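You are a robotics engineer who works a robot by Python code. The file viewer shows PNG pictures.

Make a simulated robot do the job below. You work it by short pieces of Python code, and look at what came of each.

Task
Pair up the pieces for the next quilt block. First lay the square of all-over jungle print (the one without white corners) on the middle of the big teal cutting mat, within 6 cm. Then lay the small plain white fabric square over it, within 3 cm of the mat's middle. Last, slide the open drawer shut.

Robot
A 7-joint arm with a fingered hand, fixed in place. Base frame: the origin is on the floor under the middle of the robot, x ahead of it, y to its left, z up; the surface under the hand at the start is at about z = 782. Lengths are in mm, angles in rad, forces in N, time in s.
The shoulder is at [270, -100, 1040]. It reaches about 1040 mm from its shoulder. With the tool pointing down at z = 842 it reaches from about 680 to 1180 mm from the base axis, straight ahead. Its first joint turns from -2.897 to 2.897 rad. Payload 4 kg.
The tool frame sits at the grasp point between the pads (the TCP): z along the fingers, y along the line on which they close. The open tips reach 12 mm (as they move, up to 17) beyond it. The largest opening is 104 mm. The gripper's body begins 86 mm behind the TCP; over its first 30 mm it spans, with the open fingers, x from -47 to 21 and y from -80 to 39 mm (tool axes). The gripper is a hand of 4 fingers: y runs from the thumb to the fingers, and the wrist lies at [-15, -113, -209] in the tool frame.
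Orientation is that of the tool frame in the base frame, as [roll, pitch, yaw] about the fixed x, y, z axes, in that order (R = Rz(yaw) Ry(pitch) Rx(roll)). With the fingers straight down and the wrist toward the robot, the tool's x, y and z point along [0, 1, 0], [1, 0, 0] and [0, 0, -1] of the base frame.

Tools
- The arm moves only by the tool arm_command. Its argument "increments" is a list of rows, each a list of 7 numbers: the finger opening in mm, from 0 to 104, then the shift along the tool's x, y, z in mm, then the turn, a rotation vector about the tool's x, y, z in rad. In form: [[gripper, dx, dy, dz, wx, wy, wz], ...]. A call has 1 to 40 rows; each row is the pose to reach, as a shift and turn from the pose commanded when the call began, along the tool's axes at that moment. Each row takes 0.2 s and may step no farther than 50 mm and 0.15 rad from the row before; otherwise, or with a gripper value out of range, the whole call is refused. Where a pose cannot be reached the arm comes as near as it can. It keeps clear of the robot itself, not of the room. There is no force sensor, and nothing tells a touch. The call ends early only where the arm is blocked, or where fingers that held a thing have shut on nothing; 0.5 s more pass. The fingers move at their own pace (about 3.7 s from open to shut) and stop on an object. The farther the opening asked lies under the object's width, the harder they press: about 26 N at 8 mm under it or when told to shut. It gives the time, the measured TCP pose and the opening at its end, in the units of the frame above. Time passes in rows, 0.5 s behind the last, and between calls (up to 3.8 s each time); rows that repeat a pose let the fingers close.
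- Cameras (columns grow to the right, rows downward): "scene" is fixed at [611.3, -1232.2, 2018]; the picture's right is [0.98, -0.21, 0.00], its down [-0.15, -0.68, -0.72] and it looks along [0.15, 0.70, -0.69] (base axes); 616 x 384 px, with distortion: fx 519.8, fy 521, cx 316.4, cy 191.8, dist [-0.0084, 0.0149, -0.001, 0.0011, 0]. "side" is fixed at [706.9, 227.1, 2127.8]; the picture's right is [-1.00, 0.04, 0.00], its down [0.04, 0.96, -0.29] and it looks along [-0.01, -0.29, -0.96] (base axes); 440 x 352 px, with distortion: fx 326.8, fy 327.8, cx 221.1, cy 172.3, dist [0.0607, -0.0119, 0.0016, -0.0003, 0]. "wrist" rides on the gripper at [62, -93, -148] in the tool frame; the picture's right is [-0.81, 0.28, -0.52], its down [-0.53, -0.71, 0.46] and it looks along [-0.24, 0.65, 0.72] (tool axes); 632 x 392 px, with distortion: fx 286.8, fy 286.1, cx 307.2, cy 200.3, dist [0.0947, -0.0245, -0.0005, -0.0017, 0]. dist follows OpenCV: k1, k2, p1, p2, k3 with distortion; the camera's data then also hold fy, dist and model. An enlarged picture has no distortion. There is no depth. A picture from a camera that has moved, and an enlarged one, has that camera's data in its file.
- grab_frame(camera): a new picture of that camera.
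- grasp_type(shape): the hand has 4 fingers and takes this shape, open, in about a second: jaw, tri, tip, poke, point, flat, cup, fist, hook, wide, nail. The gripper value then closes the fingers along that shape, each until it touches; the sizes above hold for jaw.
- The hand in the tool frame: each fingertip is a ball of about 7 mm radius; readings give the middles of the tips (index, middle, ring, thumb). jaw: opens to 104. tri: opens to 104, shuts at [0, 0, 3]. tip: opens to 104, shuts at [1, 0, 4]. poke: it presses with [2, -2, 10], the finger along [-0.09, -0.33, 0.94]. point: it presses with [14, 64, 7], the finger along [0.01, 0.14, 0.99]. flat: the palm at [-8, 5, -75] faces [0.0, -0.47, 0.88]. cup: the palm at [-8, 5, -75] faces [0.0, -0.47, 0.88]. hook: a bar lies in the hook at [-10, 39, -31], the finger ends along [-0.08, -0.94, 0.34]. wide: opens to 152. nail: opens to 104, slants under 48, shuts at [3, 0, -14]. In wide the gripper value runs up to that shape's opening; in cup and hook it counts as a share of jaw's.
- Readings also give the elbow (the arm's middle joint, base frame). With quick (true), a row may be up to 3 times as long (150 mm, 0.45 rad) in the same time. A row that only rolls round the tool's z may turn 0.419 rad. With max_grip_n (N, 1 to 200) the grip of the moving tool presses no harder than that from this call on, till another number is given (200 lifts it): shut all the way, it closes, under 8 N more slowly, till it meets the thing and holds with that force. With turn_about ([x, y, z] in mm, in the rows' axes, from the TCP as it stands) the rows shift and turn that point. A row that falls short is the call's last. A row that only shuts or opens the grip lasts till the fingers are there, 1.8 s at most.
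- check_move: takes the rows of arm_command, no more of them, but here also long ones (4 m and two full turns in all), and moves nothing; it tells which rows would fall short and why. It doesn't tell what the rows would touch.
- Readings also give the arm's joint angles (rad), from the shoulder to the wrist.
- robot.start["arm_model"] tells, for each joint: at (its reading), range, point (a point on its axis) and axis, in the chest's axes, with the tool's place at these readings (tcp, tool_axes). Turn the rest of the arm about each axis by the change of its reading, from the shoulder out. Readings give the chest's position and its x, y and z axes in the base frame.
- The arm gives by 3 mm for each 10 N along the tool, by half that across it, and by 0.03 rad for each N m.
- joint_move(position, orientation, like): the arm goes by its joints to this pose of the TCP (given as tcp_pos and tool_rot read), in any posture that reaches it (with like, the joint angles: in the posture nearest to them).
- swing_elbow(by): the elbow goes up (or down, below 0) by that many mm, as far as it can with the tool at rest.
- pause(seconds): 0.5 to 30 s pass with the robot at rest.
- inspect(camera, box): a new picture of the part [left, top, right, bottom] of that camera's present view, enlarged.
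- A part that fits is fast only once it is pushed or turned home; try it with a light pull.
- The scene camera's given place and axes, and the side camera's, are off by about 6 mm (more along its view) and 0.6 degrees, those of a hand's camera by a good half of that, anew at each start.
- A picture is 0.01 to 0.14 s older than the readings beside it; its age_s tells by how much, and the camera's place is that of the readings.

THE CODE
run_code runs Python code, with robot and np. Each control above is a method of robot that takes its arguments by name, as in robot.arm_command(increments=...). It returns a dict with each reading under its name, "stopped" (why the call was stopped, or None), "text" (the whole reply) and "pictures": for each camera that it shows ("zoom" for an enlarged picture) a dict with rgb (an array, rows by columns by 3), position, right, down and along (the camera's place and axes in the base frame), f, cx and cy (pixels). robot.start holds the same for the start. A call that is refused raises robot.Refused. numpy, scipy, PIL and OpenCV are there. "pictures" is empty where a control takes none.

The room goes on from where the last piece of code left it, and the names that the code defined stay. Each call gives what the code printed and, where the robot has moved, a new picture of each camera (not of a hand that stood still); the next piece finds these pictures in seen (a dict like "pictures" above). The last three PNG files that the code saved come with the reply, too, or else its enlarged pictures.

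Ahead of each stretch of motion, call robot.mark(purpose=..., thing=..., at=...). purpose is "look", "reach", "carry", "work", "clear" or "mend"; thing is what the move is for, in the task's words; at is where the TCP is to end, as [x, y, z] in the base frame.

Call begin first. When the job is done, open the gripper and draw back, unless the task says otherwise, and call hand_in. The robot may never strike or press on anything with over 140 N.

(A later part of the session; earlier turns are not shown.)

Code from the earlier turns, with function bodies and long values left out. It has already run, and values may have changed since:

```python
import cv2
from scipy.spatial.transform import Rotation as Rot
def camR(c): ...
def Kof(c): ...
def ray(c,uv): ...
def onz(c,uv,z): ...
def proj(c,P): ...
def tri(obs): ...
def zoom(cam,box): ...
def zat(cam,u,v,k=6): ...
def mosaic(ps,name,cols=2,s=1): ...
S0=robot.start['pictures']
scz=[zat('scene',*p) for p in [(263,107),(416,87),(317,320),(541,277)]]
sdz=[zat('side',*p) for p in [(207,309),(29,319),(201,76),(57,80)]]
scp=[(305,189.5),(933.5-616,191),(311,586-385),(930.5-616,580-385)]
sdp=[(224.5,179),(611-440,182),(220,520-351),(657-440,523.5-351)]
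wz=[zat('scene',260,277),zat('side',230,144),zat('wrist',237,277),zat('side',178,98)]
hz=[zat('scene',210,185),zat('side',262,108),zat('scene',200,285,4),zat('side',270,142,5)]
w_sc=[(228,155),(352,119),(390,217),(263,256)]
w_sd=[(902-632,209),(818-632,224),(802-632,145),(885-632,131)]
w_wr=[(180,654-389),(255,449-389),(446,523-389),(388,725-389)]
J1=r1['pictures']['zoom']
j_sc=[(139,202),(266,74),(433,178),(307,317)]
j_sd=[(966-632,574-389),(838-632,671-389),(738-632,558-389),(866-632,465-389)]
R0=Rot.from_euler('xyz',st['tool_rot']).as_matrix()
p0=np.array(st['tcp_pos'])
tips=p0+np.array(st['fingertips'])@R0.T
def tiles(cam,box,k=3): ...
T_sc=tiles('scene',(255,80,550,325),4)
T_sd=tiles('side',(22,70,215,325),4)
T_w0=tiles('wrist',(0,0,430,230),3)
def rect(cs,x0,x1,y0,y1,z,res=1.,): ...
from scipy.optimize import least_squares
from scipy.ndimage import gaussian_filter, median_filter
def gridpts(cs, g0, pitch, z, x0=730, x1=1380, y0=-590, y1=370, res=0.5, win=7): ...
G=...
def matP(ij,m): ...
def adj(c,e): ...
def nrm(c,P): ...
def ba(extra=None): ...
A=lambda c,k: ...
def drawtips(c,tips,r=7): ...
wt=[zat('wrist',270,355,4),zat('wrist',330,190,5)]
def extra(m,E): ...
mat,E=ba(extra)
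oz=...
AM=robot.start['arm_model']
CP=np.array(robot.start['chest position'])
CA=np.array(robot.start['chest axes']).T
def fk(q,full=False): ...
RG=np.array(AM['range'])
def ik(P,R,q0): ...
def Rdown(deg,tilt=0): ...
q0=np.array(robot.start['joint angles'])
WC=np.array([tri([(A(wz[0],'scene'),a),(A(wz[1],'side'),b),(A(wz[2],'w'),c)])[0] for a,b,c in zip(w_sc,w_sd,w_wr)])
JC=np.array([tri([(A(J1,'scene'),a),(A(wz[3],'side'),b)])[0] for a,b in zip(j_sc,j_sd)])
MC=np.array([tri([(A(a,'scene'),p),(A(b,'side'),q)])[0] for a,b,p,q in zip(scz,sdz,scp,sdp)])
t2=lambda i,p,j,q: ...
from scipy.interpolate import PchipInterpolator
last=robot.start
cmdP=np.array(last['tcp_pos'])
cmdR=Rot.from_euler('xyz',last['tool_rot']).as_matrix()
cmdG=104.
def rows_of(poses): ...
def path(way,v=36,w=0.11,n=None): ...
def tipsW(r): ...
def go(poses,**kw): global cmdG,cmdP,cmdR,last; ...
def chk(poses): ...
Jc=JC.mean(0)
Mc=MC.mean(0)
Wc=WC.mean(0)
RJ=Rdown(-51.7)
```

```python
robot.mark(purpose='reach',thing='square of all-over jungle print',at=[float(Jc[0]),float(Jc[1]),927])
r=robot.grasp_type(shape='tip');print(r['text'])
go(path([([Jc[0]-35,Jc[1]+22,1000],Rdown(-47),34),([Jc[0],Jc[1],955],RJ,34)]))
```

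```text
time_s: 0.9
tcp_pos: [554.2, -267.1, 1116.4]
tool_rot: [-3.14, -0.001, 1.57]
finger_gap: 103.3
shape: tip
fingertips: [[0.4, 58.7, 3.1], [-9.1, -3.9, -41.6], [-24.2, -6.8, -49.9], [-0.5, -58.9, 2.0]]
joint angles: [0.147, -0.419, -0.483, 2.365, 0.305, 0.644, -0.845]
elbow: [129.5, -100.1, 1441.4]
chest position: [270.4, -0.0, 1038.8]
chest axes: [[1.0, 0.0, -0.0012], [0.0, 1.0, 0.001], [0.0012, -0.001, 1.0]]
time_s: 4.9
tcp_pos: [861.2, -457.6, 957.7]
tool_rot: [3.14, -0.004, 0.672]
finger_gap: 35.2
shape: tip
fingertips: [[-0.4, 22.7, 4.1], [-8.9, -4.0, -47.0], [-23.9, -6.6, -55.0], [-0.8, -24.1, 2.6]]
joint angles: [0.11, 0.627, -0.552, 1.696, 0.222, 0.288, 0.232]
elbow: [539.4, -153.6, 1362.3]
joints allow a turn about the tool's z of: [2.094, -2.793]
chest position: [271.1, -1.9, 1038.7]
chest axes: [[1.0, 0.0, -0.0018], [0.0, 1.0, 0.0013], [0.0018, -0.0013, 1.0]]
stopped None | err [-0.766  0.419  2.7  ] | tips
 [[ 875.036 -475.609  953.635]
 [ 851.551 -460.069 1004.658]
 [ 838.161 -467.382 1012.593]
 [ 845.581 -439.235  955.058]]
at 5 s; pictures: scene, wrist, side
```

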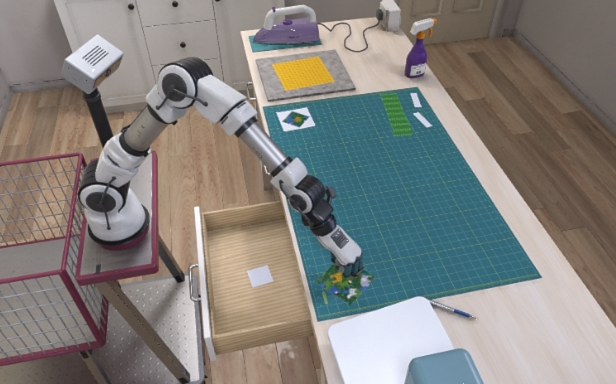

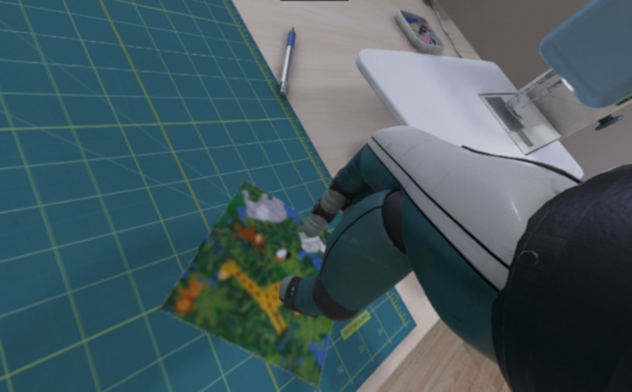

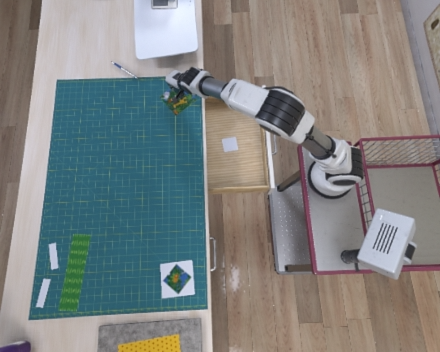

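```python
r=robot.grab_frame(camera='wrist');print(r['text'],r.keys());print({a:b for a,b in r['pictures']['wrist'].items() if a!='rgb'})
T_w1=tiles('wrist',(0,0,420,392),3)
def gp_adj(T):
    Ta=[A(c,'w') for c in T]
    ij,n=gridpts(Ta,mat[:2],25.4,mat[2]);return (T[0],ij,n)
G['w1']=gp_adj(T_w1);print(len(G['w1'][1]))
m_,E_=ba()
mat,E=ba(extra)
zz=[zat('wrist',305,255,3),zat('scene',348,272),zat('side',180,90)]
tp=tipsW(last)[[0,3]]
mosaic([zz[0],drawtips(A(zz[0],'w'),tp),drawtips(A(zz[1],'scene'),tp),drawtips(A(zz[2],'side'),tp)],'a.png')
c0=S0['wrist'];off=R0.T@(c0['position']-p0);print(off)
c=r['pictures']['wrist'];Rn=camR(c)@camR(c0).T@R0;print(c['position']-Rn@off,Rot.from_matrix(Rn).as_euler('xyz'))
```

```text
taken dict_keys(['stopped', 'text', 'taken', 'pictures'])
{'position': array([ 850.8, -346.4, 1105.5]), 'right': array([-0.465, -0.721,  0.515]), 'down': array([-0.859,  0.227, -0.458]), 'along': array([ 0.213, -0.655, -0.725]), 'f': 286.8, 'cx': 307.2, 'cy': 200.3, 'fy': 286.1, 'dist': array([ 0.095, -0.025, -0.001, -0.002,  0.   ]), 'model': 'radial', 'age_s': 0.044}
66
mat [ 872.03  -167.202  912.526    0.001] [1.089 0.78  2.186 0.002] med 0.05634872587680084
scene [-1.349 -2.111  5.771] [-0.397  0.276  0.175]
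side [-2.017  1.082 -1.586] [-0.304 -0.095  0.064]
w [-0.8    0.645 -2.995] [-0.353 -0.472 -0.1  ]
mat [ 872.584 -167.607  914.614   -0.   ] [0.701 0.513 0.918 0.001] med 0.05661170696363502
scene [-1.872 -3.233  4.249] [-0.39   0.32   0.214]
side [-3.163  0.146 -3.612] [-0.309 -0.07   0.118]
w [ 0.377 -0.72  -4.187] [-0.386 -0.443 -0.056]
a.png tile 632 389
[  62.376  -93.388 -149.589]
[ 860.309 -458.116  955.773] [ 3.141 -0.003  0.67 ]
at 5 s; pictures: a.png
```

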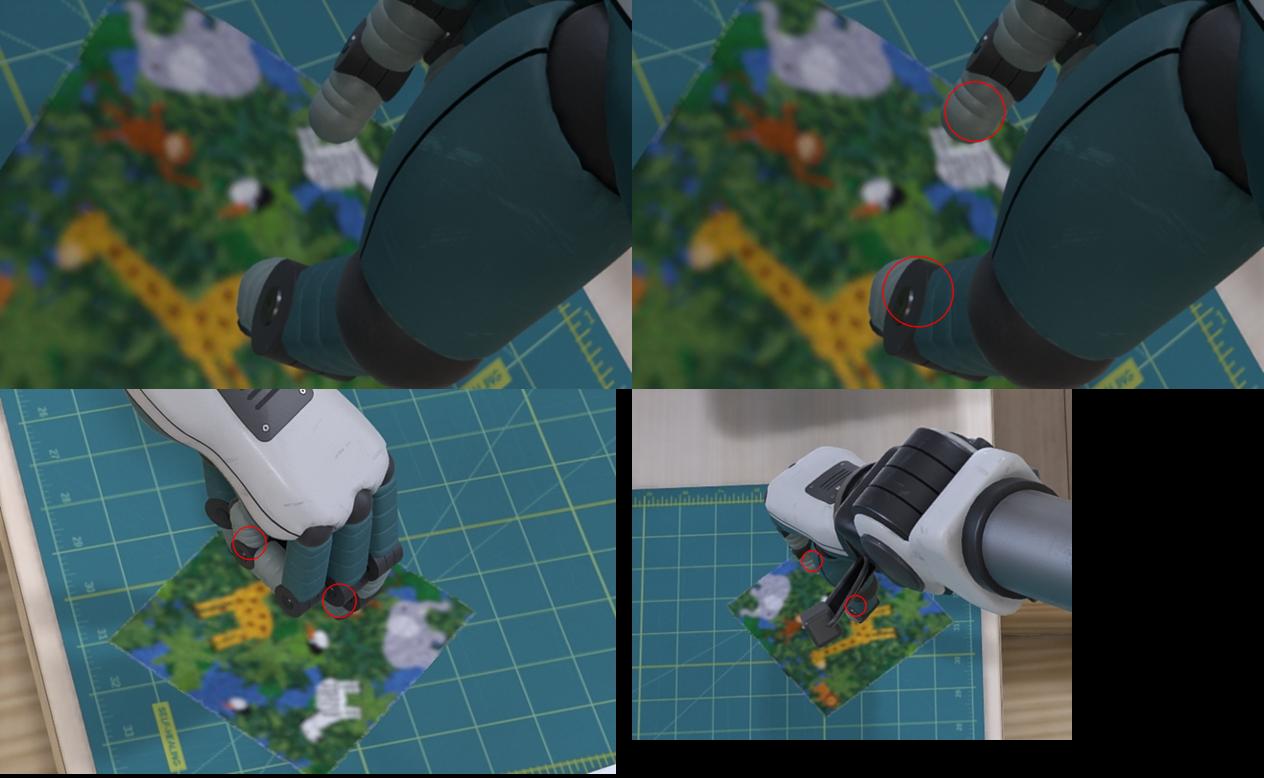

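```python
def now():
    c=robot.grab_frame(camera='wrist')['pictures']['wrist'];Rn=camR(c)@camR(c0).T@R0
    return c['position']-Rn@off,Rot.from_matrix(Rn).as_euler('xyz')
go([([Jc[0]+0.7,Jc[1]-0.3,z],RJ,34) for z in (947,936,928,924.5,923)])
print(now())
zz=[zat('wrist',305,255,3),zat('scene',348,272)]
mosaic(zz,'a.png')
```

```text
time_s: 6.3
tcp_pos: [862.4, -457.4, 928.2]
tool_rot: [3.139, -0.004, 0.672]
finger_gap: 33.5
shape: tip
fingertips: [[0.4, 21.7, 4.2], [-8.9, -4.0, -47.0], [-23.9, -6.6, -55.0], [-0.3, -25.2, 3.5]]
joint angles: [0.131, 0.665, -0.52, 1.712, 0.237, 0.227, 0.23]
elbow: [550.8, -157.2, 1352.4]
joints allow a turn about the tool's z of: [2.269, -2.793]
chest position: [270.9, -1.7, 1038.8]
chest axes: [[1.0, 0.0, -0.0017], [0.0, 1.0, 0.0011], [0.0017, -0.0011, 1.0]]
stopped None | err [-0.266  0.919  5.2  ] | tips
 [[ 876.242 -474.131  924.058]
 [ 852.722 -459.832  975.153]
 [ 839.327 -467.139  983.087]
 [ 846.494 -437.864  924.634]]
(array([ 862.62 , -457.119,  927.04 ]), array([ 3.137, -0.005,  0.67 ]))
a.png tile 632 389
at 6 s; pictures: scene, wrist, side, a.png
```

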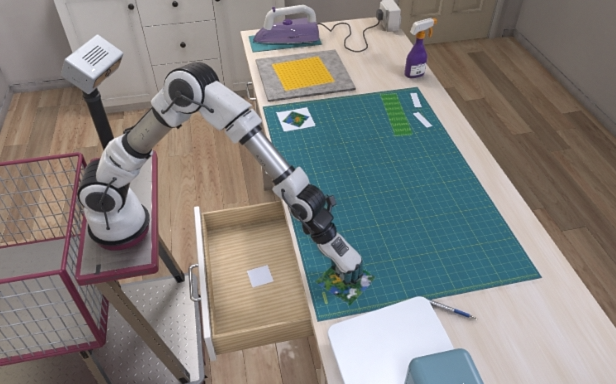

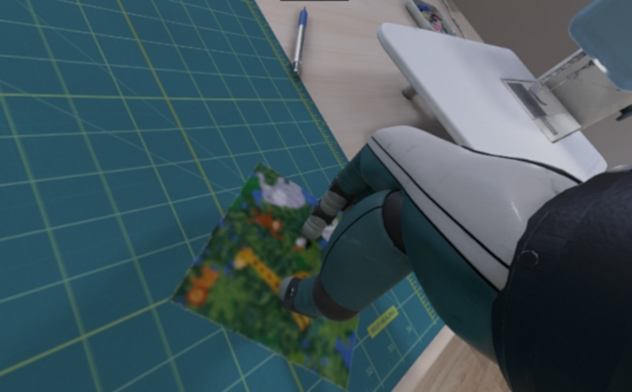

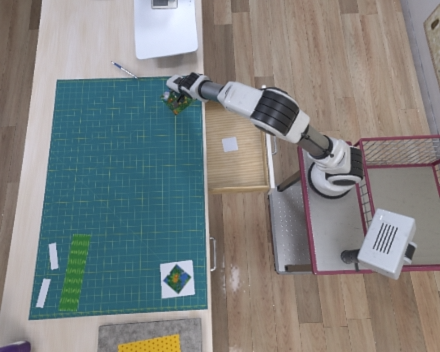

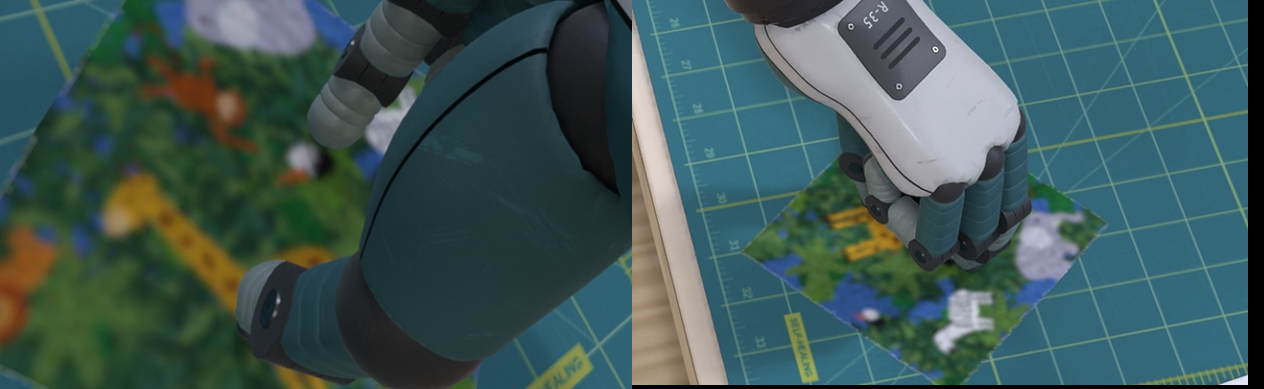

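```python
go([(cmdP+[0,0,0.0],RJ,0)])
print(now())
zz=[zat('wrist',290,265,2),zat('scene',348,272)]
mosaic(zz,'a.png')
```

```text
time_s: 8.0
tcp_pos: [862.4, -456.8, 928.8]
tool_rot: [3.14, -0.004, 0.672]
finger_gap: 0.0
shape: tip
fingertips: [[2.2, 5.1, 4.7], [-8.9, -4.0, -47.0], [-23.9, -6.6, -55.0], [0.5, -5.3, 3.5]]
joint angles: [0.133, 0.665, -0.52, 1.71, 0.237, 0.232, 0.23]
elbow: [550.8, -157.2, 1352.4]
joints allow a turn about the tool's z of: [2.269, -2.793]
chest position: [270.8, -1.5, 1038.8]
chest axes: [[1.0, 0.0001, -0.0016], [-0.0001, 1.0, 0.001], [0.0016, -0.001, 1.0]]
stopped None | err [-0.266  1.519  5.8  ] | tips
 [[ 867.316 -459.416  924.117]
 [ 852.751 -459.269  975.758]
 [ 839.361 -466.582  983.693]
 [ 859.506 -452.337  925.294]]
(array([ 863.012, -457.222,  925.748]), array([ 3.141, -0.005,  0.671]))
a.png tile 632 389
at 9 s; pictures: scene, wrist, side, a.png
```

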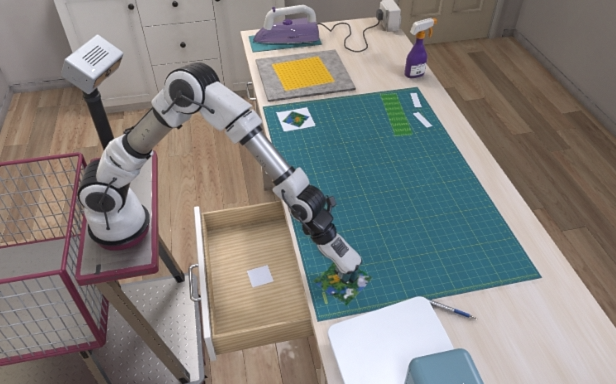

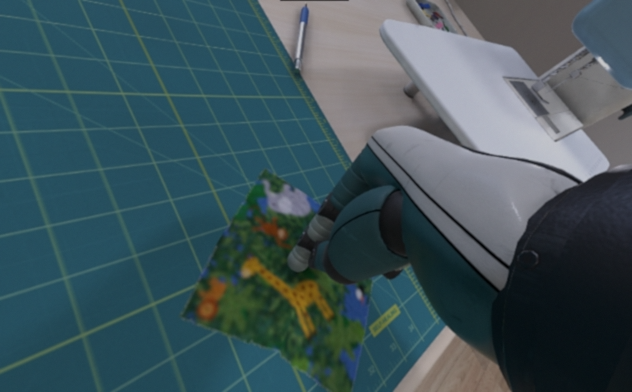

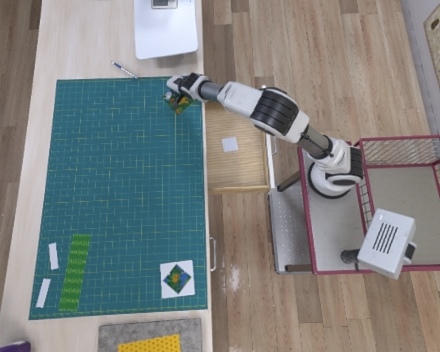

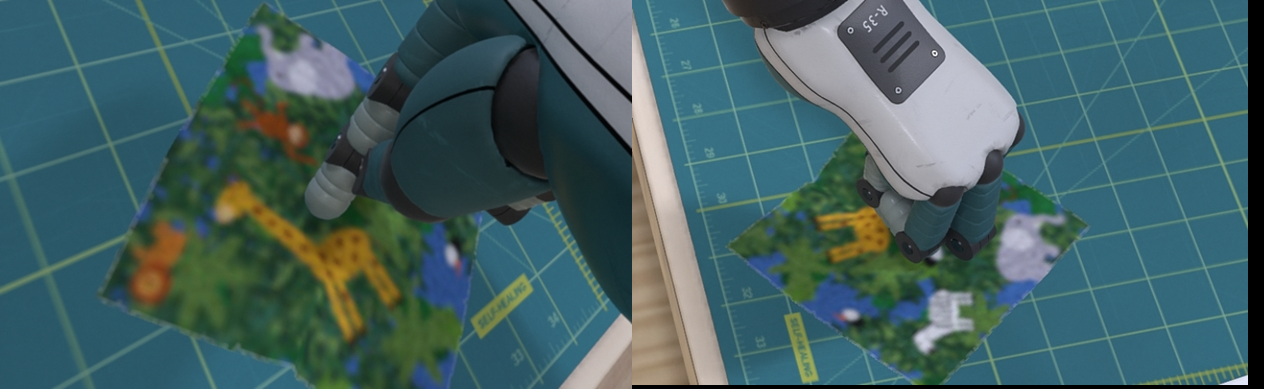

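```python
chk([(cmdP,cmdR,0)])
zz=[zat('wrist',305,255,4),zat('scene',345,282),zat('side',180,98),zat('wrist',280,330,3)]
mosaic(zz,'a.png')
mosaic([rect([A(J1,'scene')],770,960,-550,-360,915,0.35),rect([A(zz[1],'scene')],770,960,-550,-360,915,0.35),rect([A(seen['wrist'],'w')],770,960,-550,-360,915,0.35)],'b.png',3)
print(last['pictures'].keys())
```

```text
1 every row is in reach
fingertips at the last pose, as now bent (base frame): [[861.0, -450.0, 924.0], [854.0, -462.0, 979.0], [838.0, -468.0, 989.0], [858.0, -464.0, 926.0]]
a.png tile 632 389
b.png tile 543 543
dict_keys([])
at 9 s; pictures: scene, wrist, side, a.png, b.png
```

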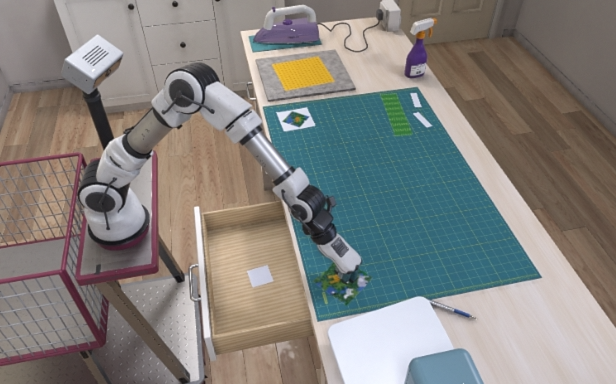

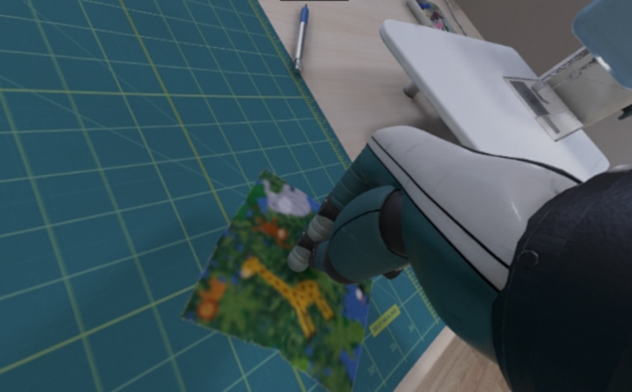

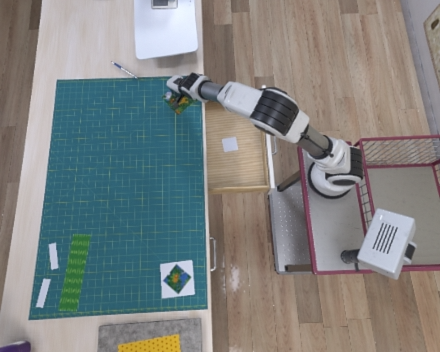

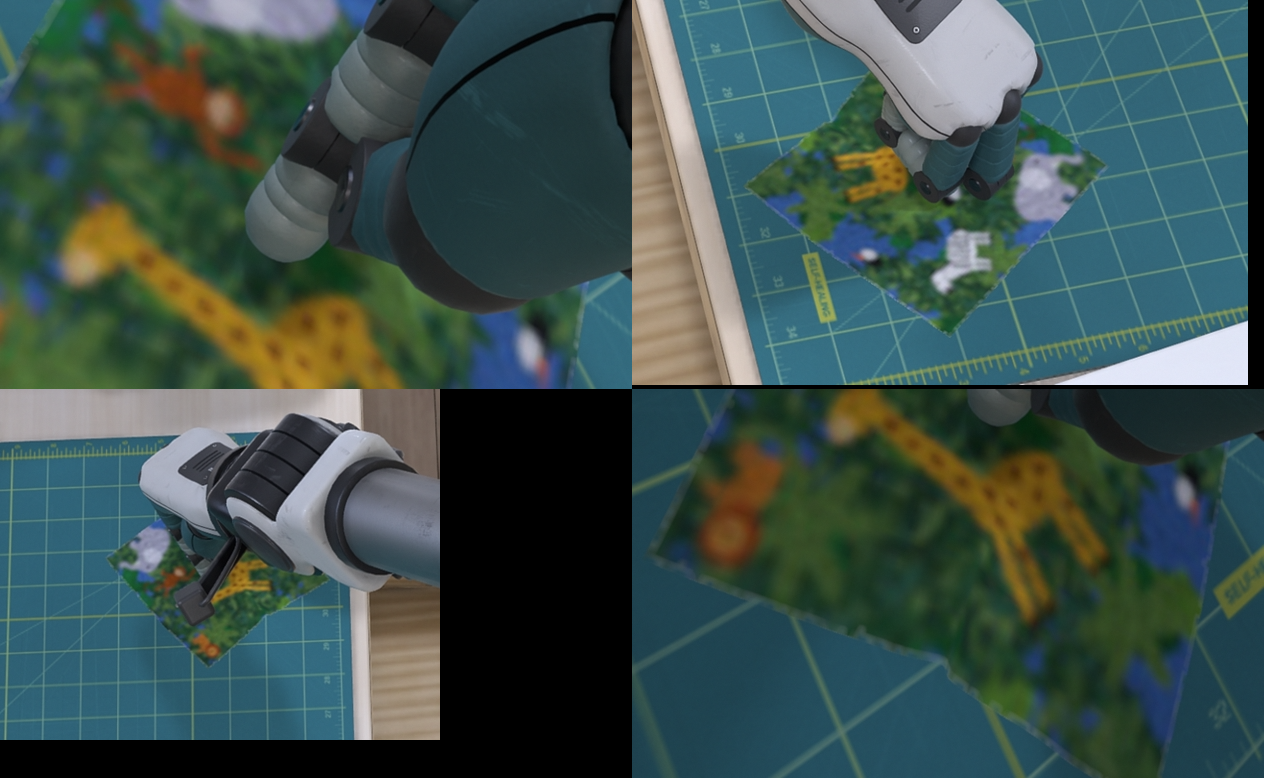

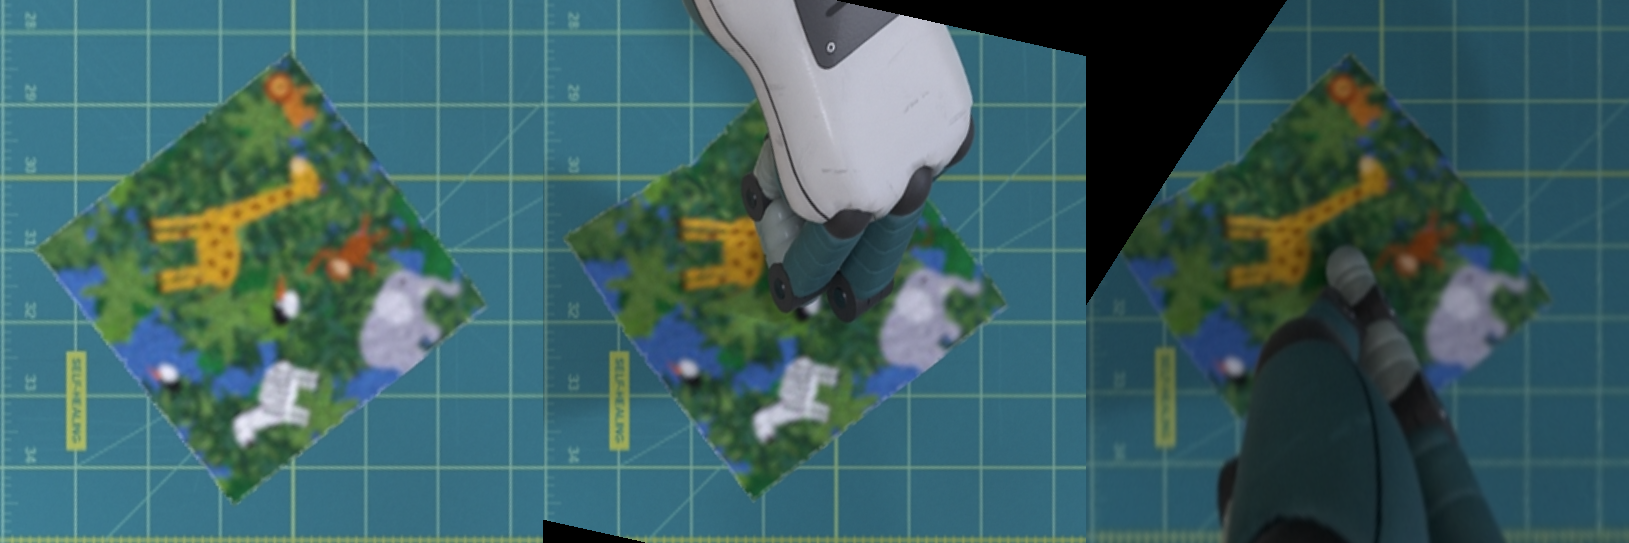

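```python
robot.mark(purpose='carry',thing='square of all-over jungle print',at=[float(cmdP[0]),float(cmdP[1]),942])
go([(np.r_[cmdP[:2],z],RJ,0) for z in (929,936,942)])
print(now())
zz=[zat('wrist',280,285,2),zat('scene',345,282)]
mosaic(zz,'a.png')
```

```text
time_s: 10.1
tcp_pos: [862.2, -458.4, 945.0]
tool_rot: [3.14, -0.004, 0.672]
finger_gap: 0.0
shape: tip
fingertips: [[4.4, -2.8, 2.9], [-7.2, -4.2, -49.0], [-25.6, -6.5, -58.2], [-5.9, -0.2, -0.5]]
joint angles: [0.119, 0.642, -0.539, 1.702, 0.227, 0.264, 0.232]
elbow: [548.4, -153.3, 1361.3]
joints allow a turn about the tool's z of: [2.094, -2.793]
chest position: [271.1, -1.9, 1038.7]
chest axes: [[1.0, 0.0, -0.0019], [0.0, 1.0, 0.0014], [0.0019, -0.0014, 1.0]]
stopped None | err [-0.466 -0.081  3.   ] | tips
 [[ 863.912 -453.466  942.113]
 [ 853.749 -459.656  993.964]
 [ 837.88  -469.323 1003.087]
 [ 857.456 -461.917  945.476]]
(array([ 861.105, -458.143,  943.549]), array([ 3.14 , -0.002,  0.67 ]))
a.png tile 632 389
at 10 s; pictures: scene, wrist, side, a.png
```

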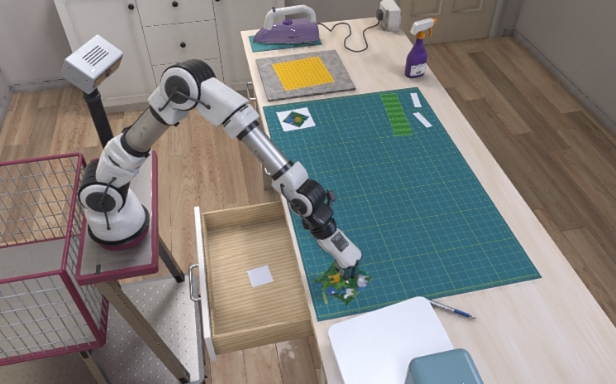

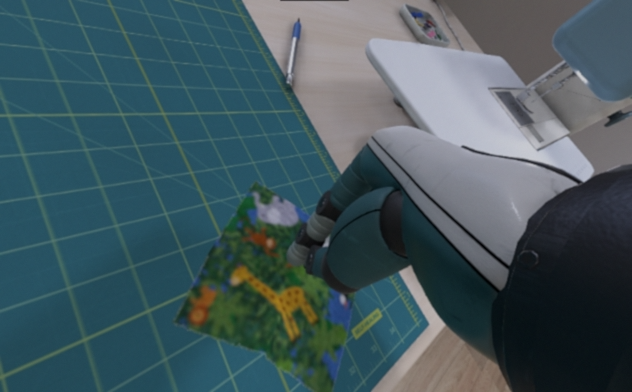

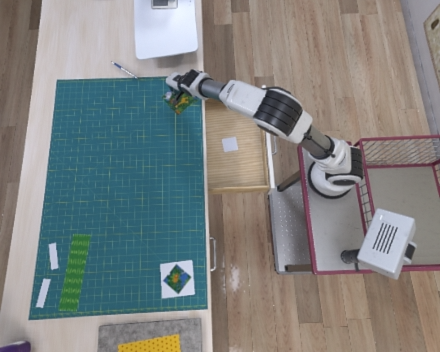

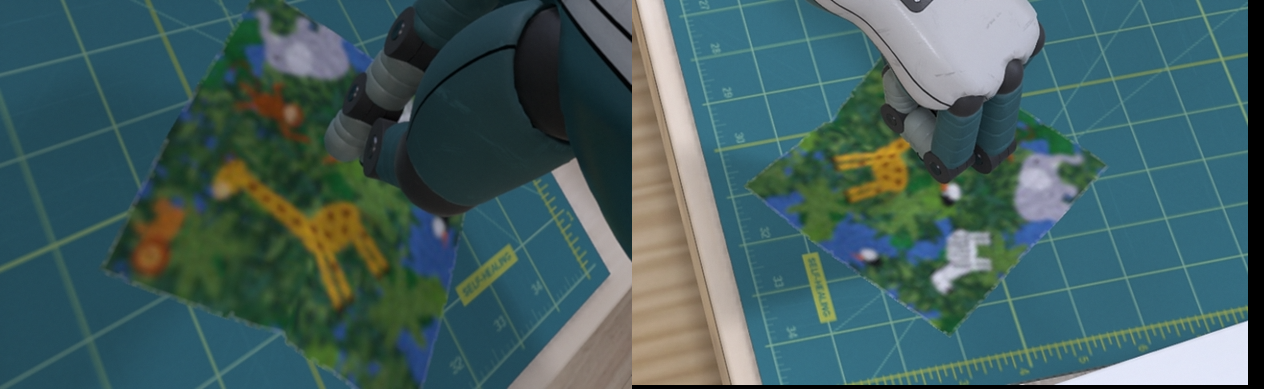

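```python
robot.mark(purpose='mend',thing='square of all-over jungle print',at=[857,-456,927])
r=robot.grasp_type(shape='jaw');cmdG=104.;print(r['fingertips'])
P0=cmdP.copy();P1=np.array([857,-456,924.])
gs=[40]*12
fr=[.04,.09,.15,.21,.27,.33,.39,.45,.52,.62,.82,1]
go([(P0+(P1-P0)*f,RJ,g) for f,g in zip(fr,gs)])
print(now())
zz=[zat('wrist',280,275,2),zat('scene',345,282)]
go([(cmdP,RJ,14)])
print(now())
zz+=[zat('wrist',280,275,2),zat('scene',345,282)]
mosaic(zz,'a.png')
```

```text
[[8.3, 58.9, 2.8], [-10.8, 55.8, 4.6], [-26.8, 51.2, 1.5], [-2.0, -57.6, 2.2]]
time_s: 14.8
tcp_pos: [857.6, -454.8, 928.7]
tool_rot: [3.139, -0.004, 0.672]
finger_gap: 40.5
shape: jaw
fingertips: [[6.1, 26.6, 4.4], [-10.9, 26.5, 3.8], [-26.8, 28.4, -0.2], [-0.4, -27.4, 3.3]]
joint angles: [0.126, 0.653, -0.524, 1.737, 0.234, 0.216, 0.23]
elbow: [550.7, -155.5, 1356.9]
joints allow a turn about the tool's z of: [2.269, -2.967]
chest position: [271.1, -1.8, 1038.7]
chest axes: [[1.0, 0.0, -0.0018], [0.0, 1.0, 0.0013], [0.0018, -0.0013, 1.0]]
stopped None | err [0.6 1.2 4.7] | tips
 [[ 878.954 -471.817  924.393]
 [ 865.585 -482.322  924.925]
 [ 854.306 -493.71   928.866]
 [ 840.245 -433.605  925.327]]
(array([ 855.895, -456.527,  926.287]), array([ 3.138, -0.003,  0.669]))
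time_s: 15.8
tcp_pos: [856.4, -455.3, 927.1]
tool_rot: [3.14, -0.002, 0.672]
finger_gap: 12.1
shape: jaw
fingertips: [[6.2, 9.8, 2.1], [-11.0, 9.5, 2.4], [-27.7, 11.5, -0.1], [0.3, -1.6, -1.4]]
joint angles: [0.127, 0.654, -0.522, 1.737, 0.234, 0.216, 0.229]
elbow: [552.1, -156.4, 1353.5]
joints allow a turn about the tool's z of: [2.269, -2.967]
chest position: [271.1, -1.9, 1038.7]
chest axes: [[1.0, 0.0, -0.0019], [0.0, 1.0, 0.0013], [0.0019, -0.0013, 1.0]]
stopped in row 1: the held thing left the tool; the commanded pose is now the measured one
stopped stopped in row 1: the held thing left the tool; the commanded pose is now the measured one | err [-0.6  0.7  3.1] | tips
 [[ 867.358 -459.109  925.028]
 [ 853.712 -469.583  924.693]
 [ 841.882 -481.544  927.163]
 [ 855.635 -453.861  928.498]]
(array([ 855.638, -456.377,  926.464]), array([ 3.139, -0.002,  0.669]))
a.png tile 632 389
at 16 s; pictures: scene, wrist, side, a.png
```

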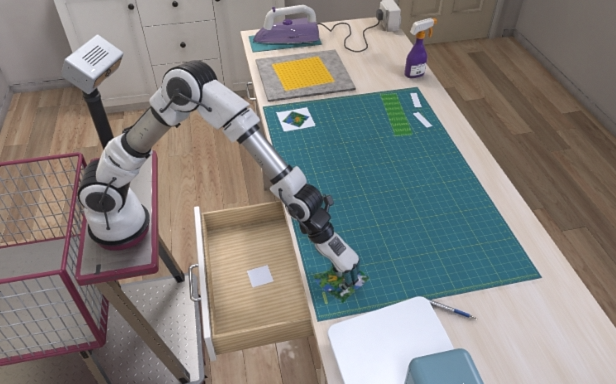

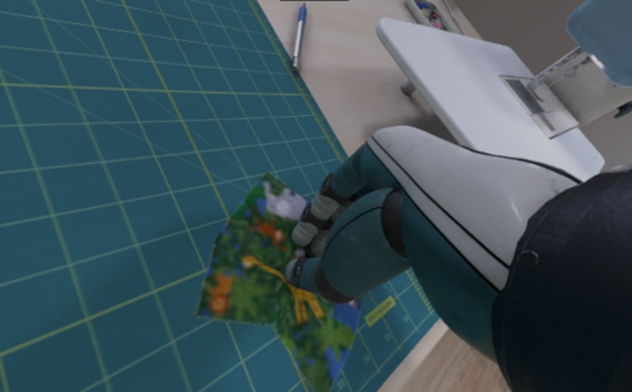

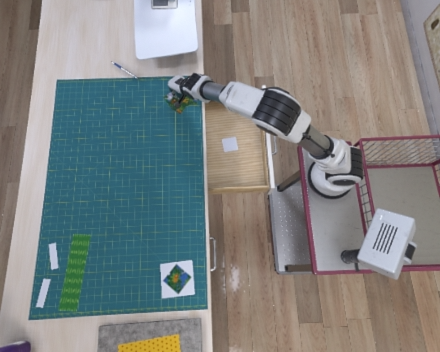

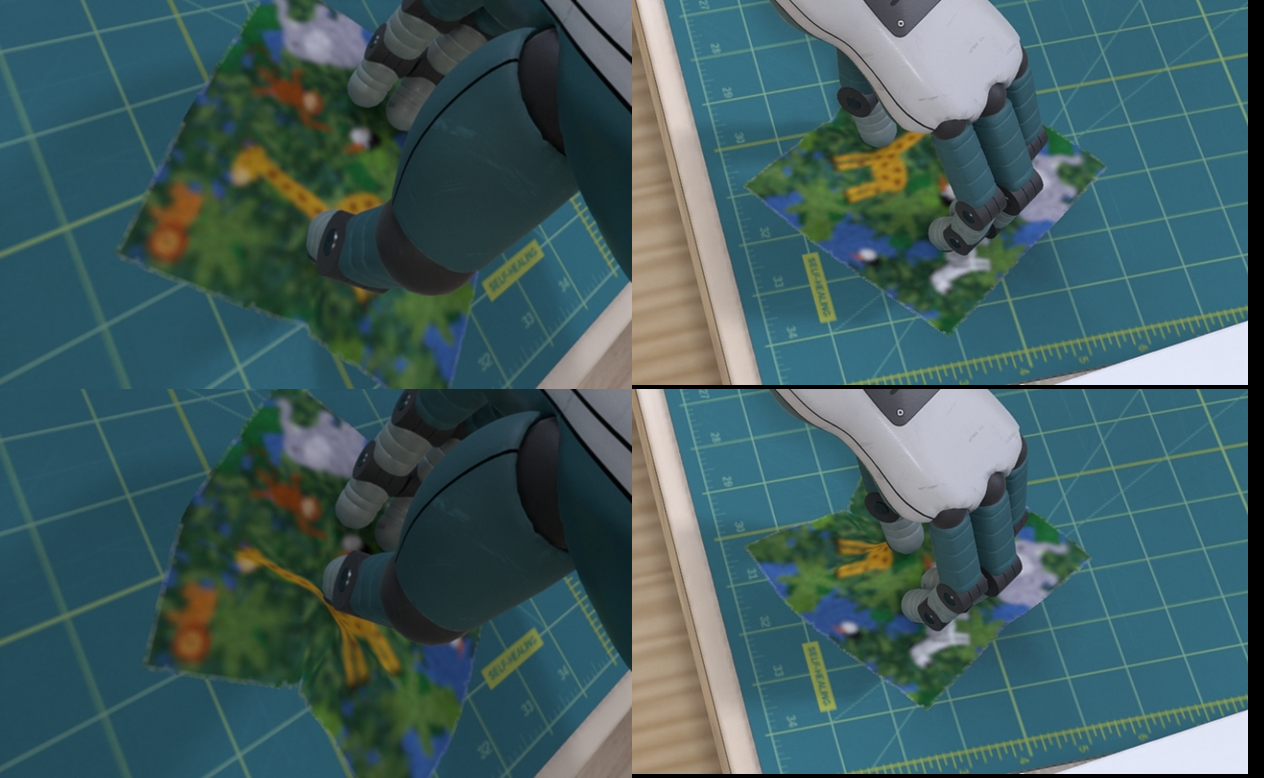

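```python
cmdP=np.array([856.4,-455.8,926.5])
chk([(cmdP,cmdR,14)])
zz=[zat('wrist',300,265,5),zat('scene',345,282),zat('side',180,98),zat('wrist',280,320,3)]
mosaic(zz,'a.png')
mosaic([rect([A(zz[2],'side')],770,960,-550,-360,915,0.35),rect([A(zz[1],'scene')],770,960,-550,-360,915,0.35),rect([A(zat('wrist',280,275,1.7),'w')],770,960,-550,-360,915,0.35)],'b.png',3)
```

```text
1 every row is in reach
fingertips at the last pose, as now bent (base frame): [[869.0, -461.0, 923.0], [855.0, -472.0, 922.0], [844.0, -482.0, 926.0], [849.0, -445.0, 923.0]]
a.png tile 632 389
b.png tile 543 543
at 16 s; pictures: scene, wrist, side, a.png, b.png
```

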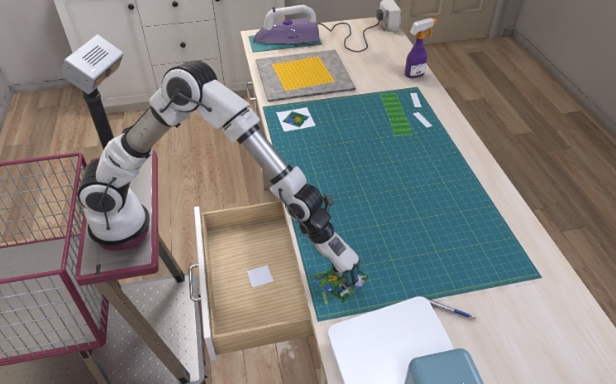

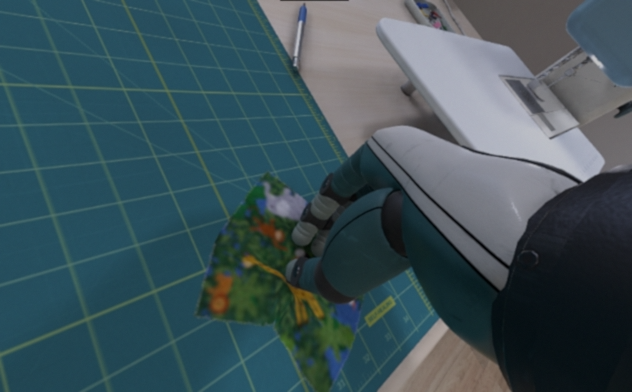

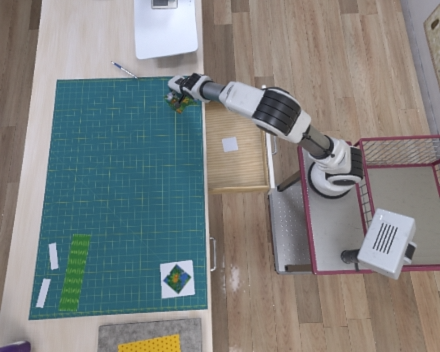

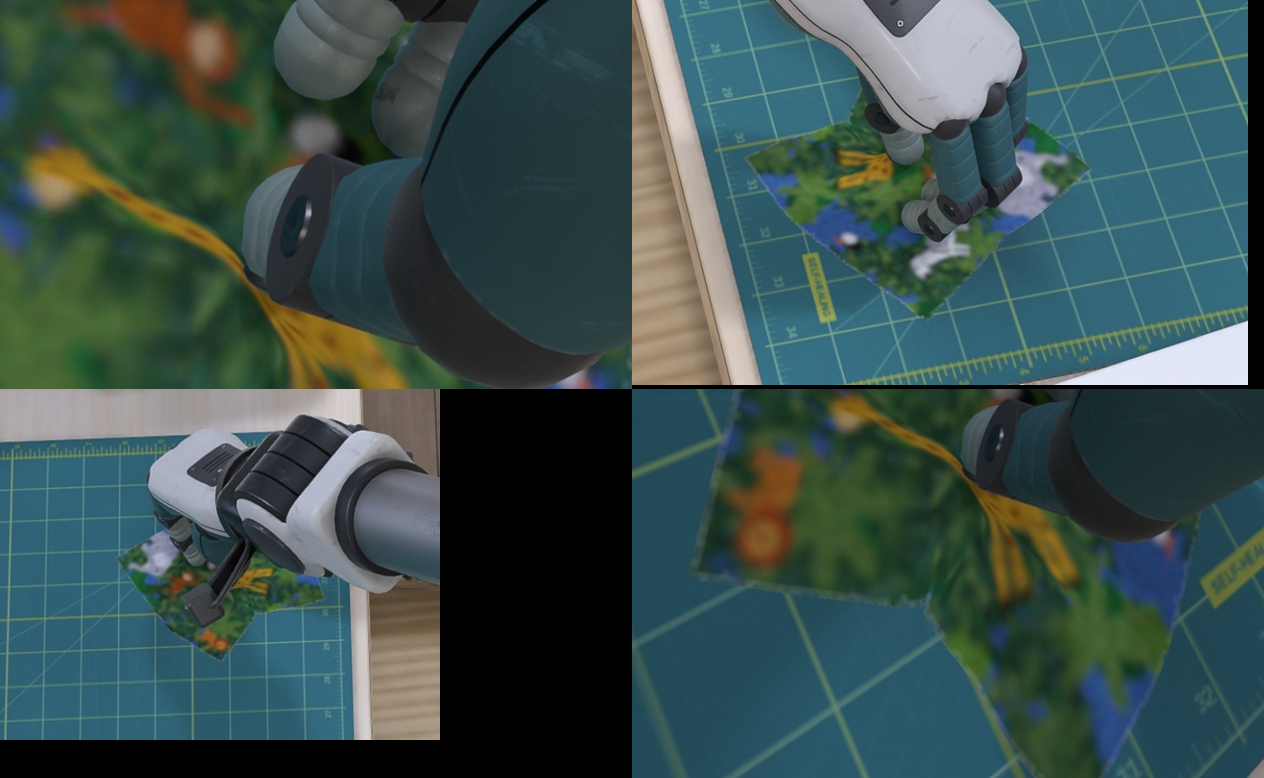

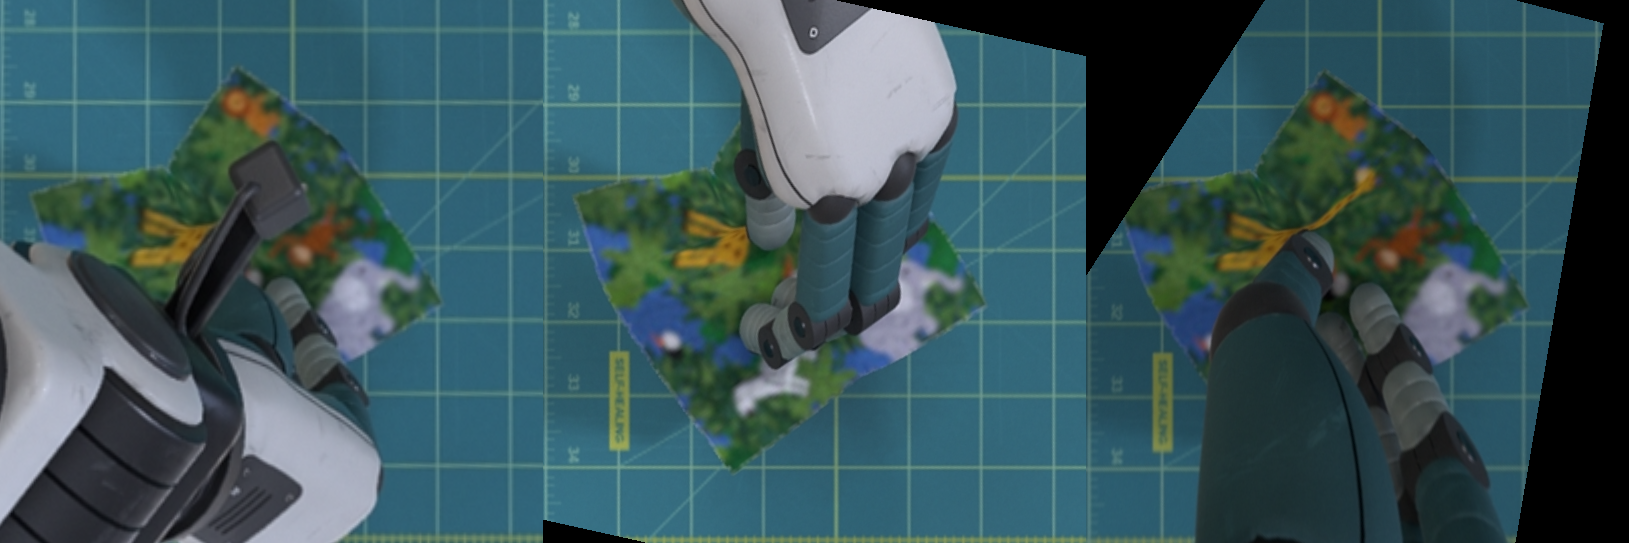

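```python
robot.mark(purpose='reach',thing='square of all-over jungle print',at=[856,-456,926])
Pp=np.r_[cmdP[:2],924.]
go([(Pp,RJ,0)]*5)
print(now())
zz=[zat('wrist',290,270,3),zat('scene',345,282)]
chk([(cmdP,cmdR,0)])
mosaic(zz,'a.png')
```

```text
time_s: 17.7
tcp_pos: [856.7, -453.9, 928.1]
tool_rot: [-3.139, -0.007, 0.673]
finger_gap: 0.0
shape: jaw
fingertips: [[7.8, 1.7, 4.0], [-11.3, -0.8, 3.7], [-27.0, -0.2, 0.1], [-0.9, -1.3, 3.2]]
joint angles: [0.129, 0.653, -0.518, 1.733, 0.234, 0.222, 0.229]
elbow: [553.9, -157.1, 1355.0]
joints allow a turn about the tool's z of: [2.269, -2.967]
chest position: [270.8, -1.4, 1038.8]
chest axes: [[1.0, 0.0, -0.0016], [0.0, 1.0, 0.0009], [0.0016, -0.0009, 1.0]]
stopped None | err [0.3 1.9 4.1] | tips
 [[ 863.874 -450.342  924.15 ]
 [ 847.38  -460.294  924.323]
 [ 835.463 -470.573  927.812]
 [ 855.198 -453.424  924.897]]
(array([ 856.424, -454.336,  926.779]), array([-3.139, -0.004,  0.67 ]))
1 every row is in reach
fingertips at the last pose, as now bent (base frame): [[863.0, -452.0, 920.0], [847.0, -461.0, 920.0], [835.0, -471.0, 924.0], [854.0, -454.0, 921.0]]
a.png tile 632 389
at 18 s; pictures: scene, wrist, side, a.png
```

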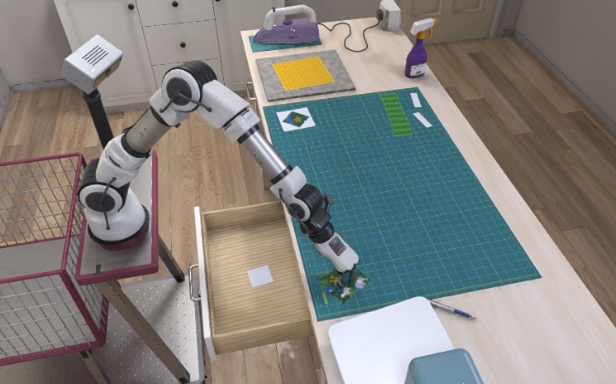

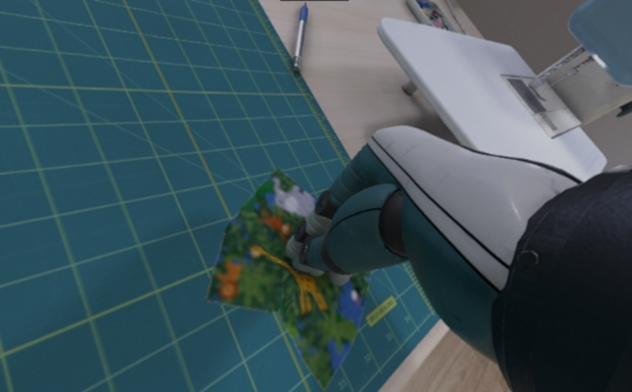

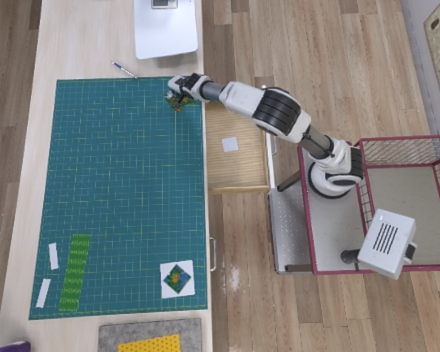

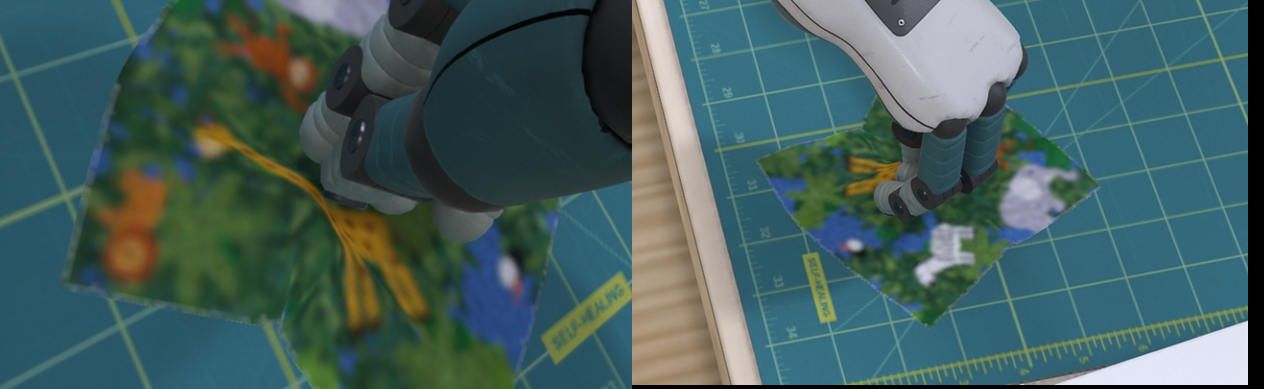

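```python
robot.mark(purpose='carry',thing='square of all-over jungle print',at=[float(cmdP[0]),float(cmdP[1]),945])
go([(np.r_[cmdP[:2],z],RJ,0) for z in (930,938,945)])
print(now())
zz=[zat('wrist',280,285,2),zat('scene',345,282)]
mosaic(zz,'a.png')
```

```text
time_s: 18.8
tcp_pos: [855.6, -454.4, 943.8]
tool_rot: [3.139, -0.002, 0.674]
finger_gap: 0.0
shape: jaw
fingertips: [[6.7, 5.3, 4.4], [-11.3, 2.2, 4.1], [-26.5, 3.0, -0.3], [0.4, -4.9, 4.1]]
joint angles: [0.113, 0.63, -0.541, 1.726, 0.223, 0.253, 0.232]
elbow: [544.7, -153.7, 1362.5]
joints allow a turn about the tool's z of: [2.269, -2.793]
chest position: [271.1, -1.9, 1038.7]
chest axes: [[1.0, 0.0, -0.0019], [0.0, 1.0, 0.0013], [0.0019, -0.0013, 1.0]]
stopped None | err [-0.8  1.4 -1.2] | tips
 [[ 864.157 -454.363  939.427]
 [ 848.157 -463.175  939.683]
 [ 836.766 -473.283  944.055]
 [ 852.867 -450.325  939.688]]
(array([ 856.626, -455.014,  943.803]), array([ 3.141, -0.002,  0.669]))
a.png tile 632 389
at 19 s; pictures: scene, wrist, side, a.png
```

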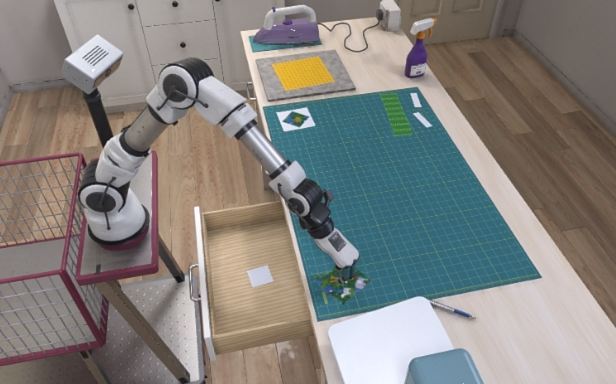

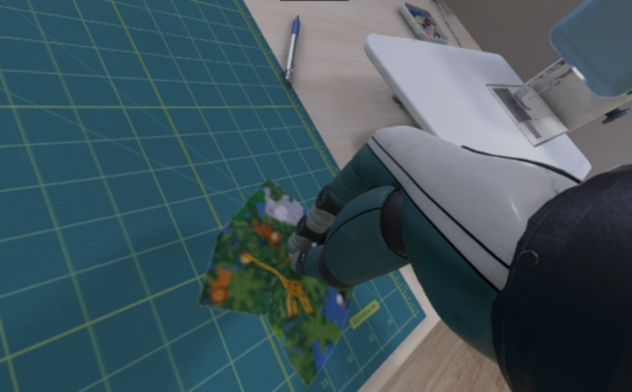

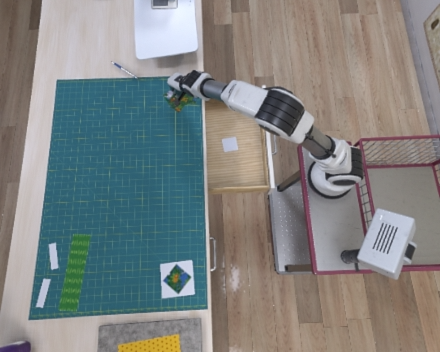

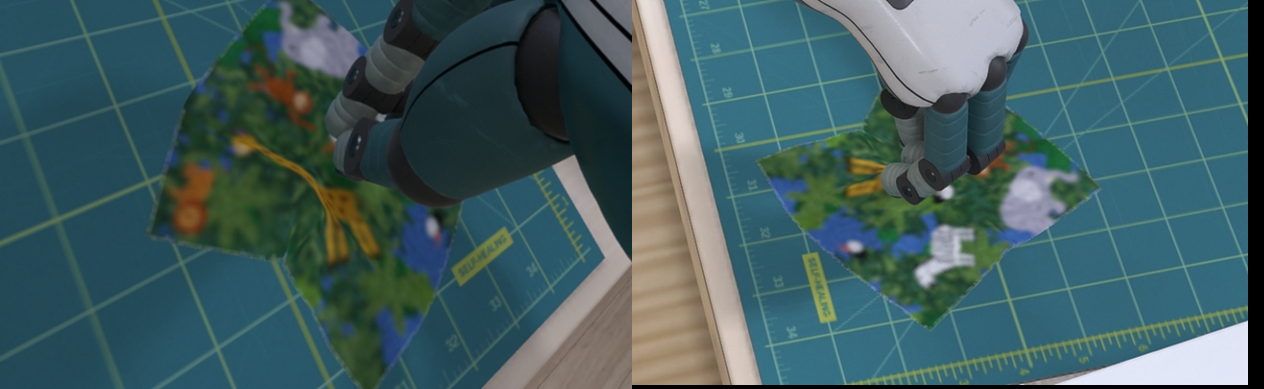

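```python
zz=[zat('wrist',280,285,1.8),zat('scene',345,282),zat('side',180,98),zat('wrist',275,300,4)]
mosaic(zz,'a.png',2,1.4)
mosaic([rect([A(J1,'scene')],770,960,-550,-360,916,0.3),rect([A(zz[2],'side')],770,960,-550,-360,916,0.3),rect([A(zz[1],'scene')],770,960,-550,-360,916,0.3),rect([A(zz[0],'w')],770,960,-550,-360,916,0.3)],'b.png',2)
```

```text
a.png tile 884 544
b.png tile 634 634
at 19 s; pictures: a.png, b.png
```

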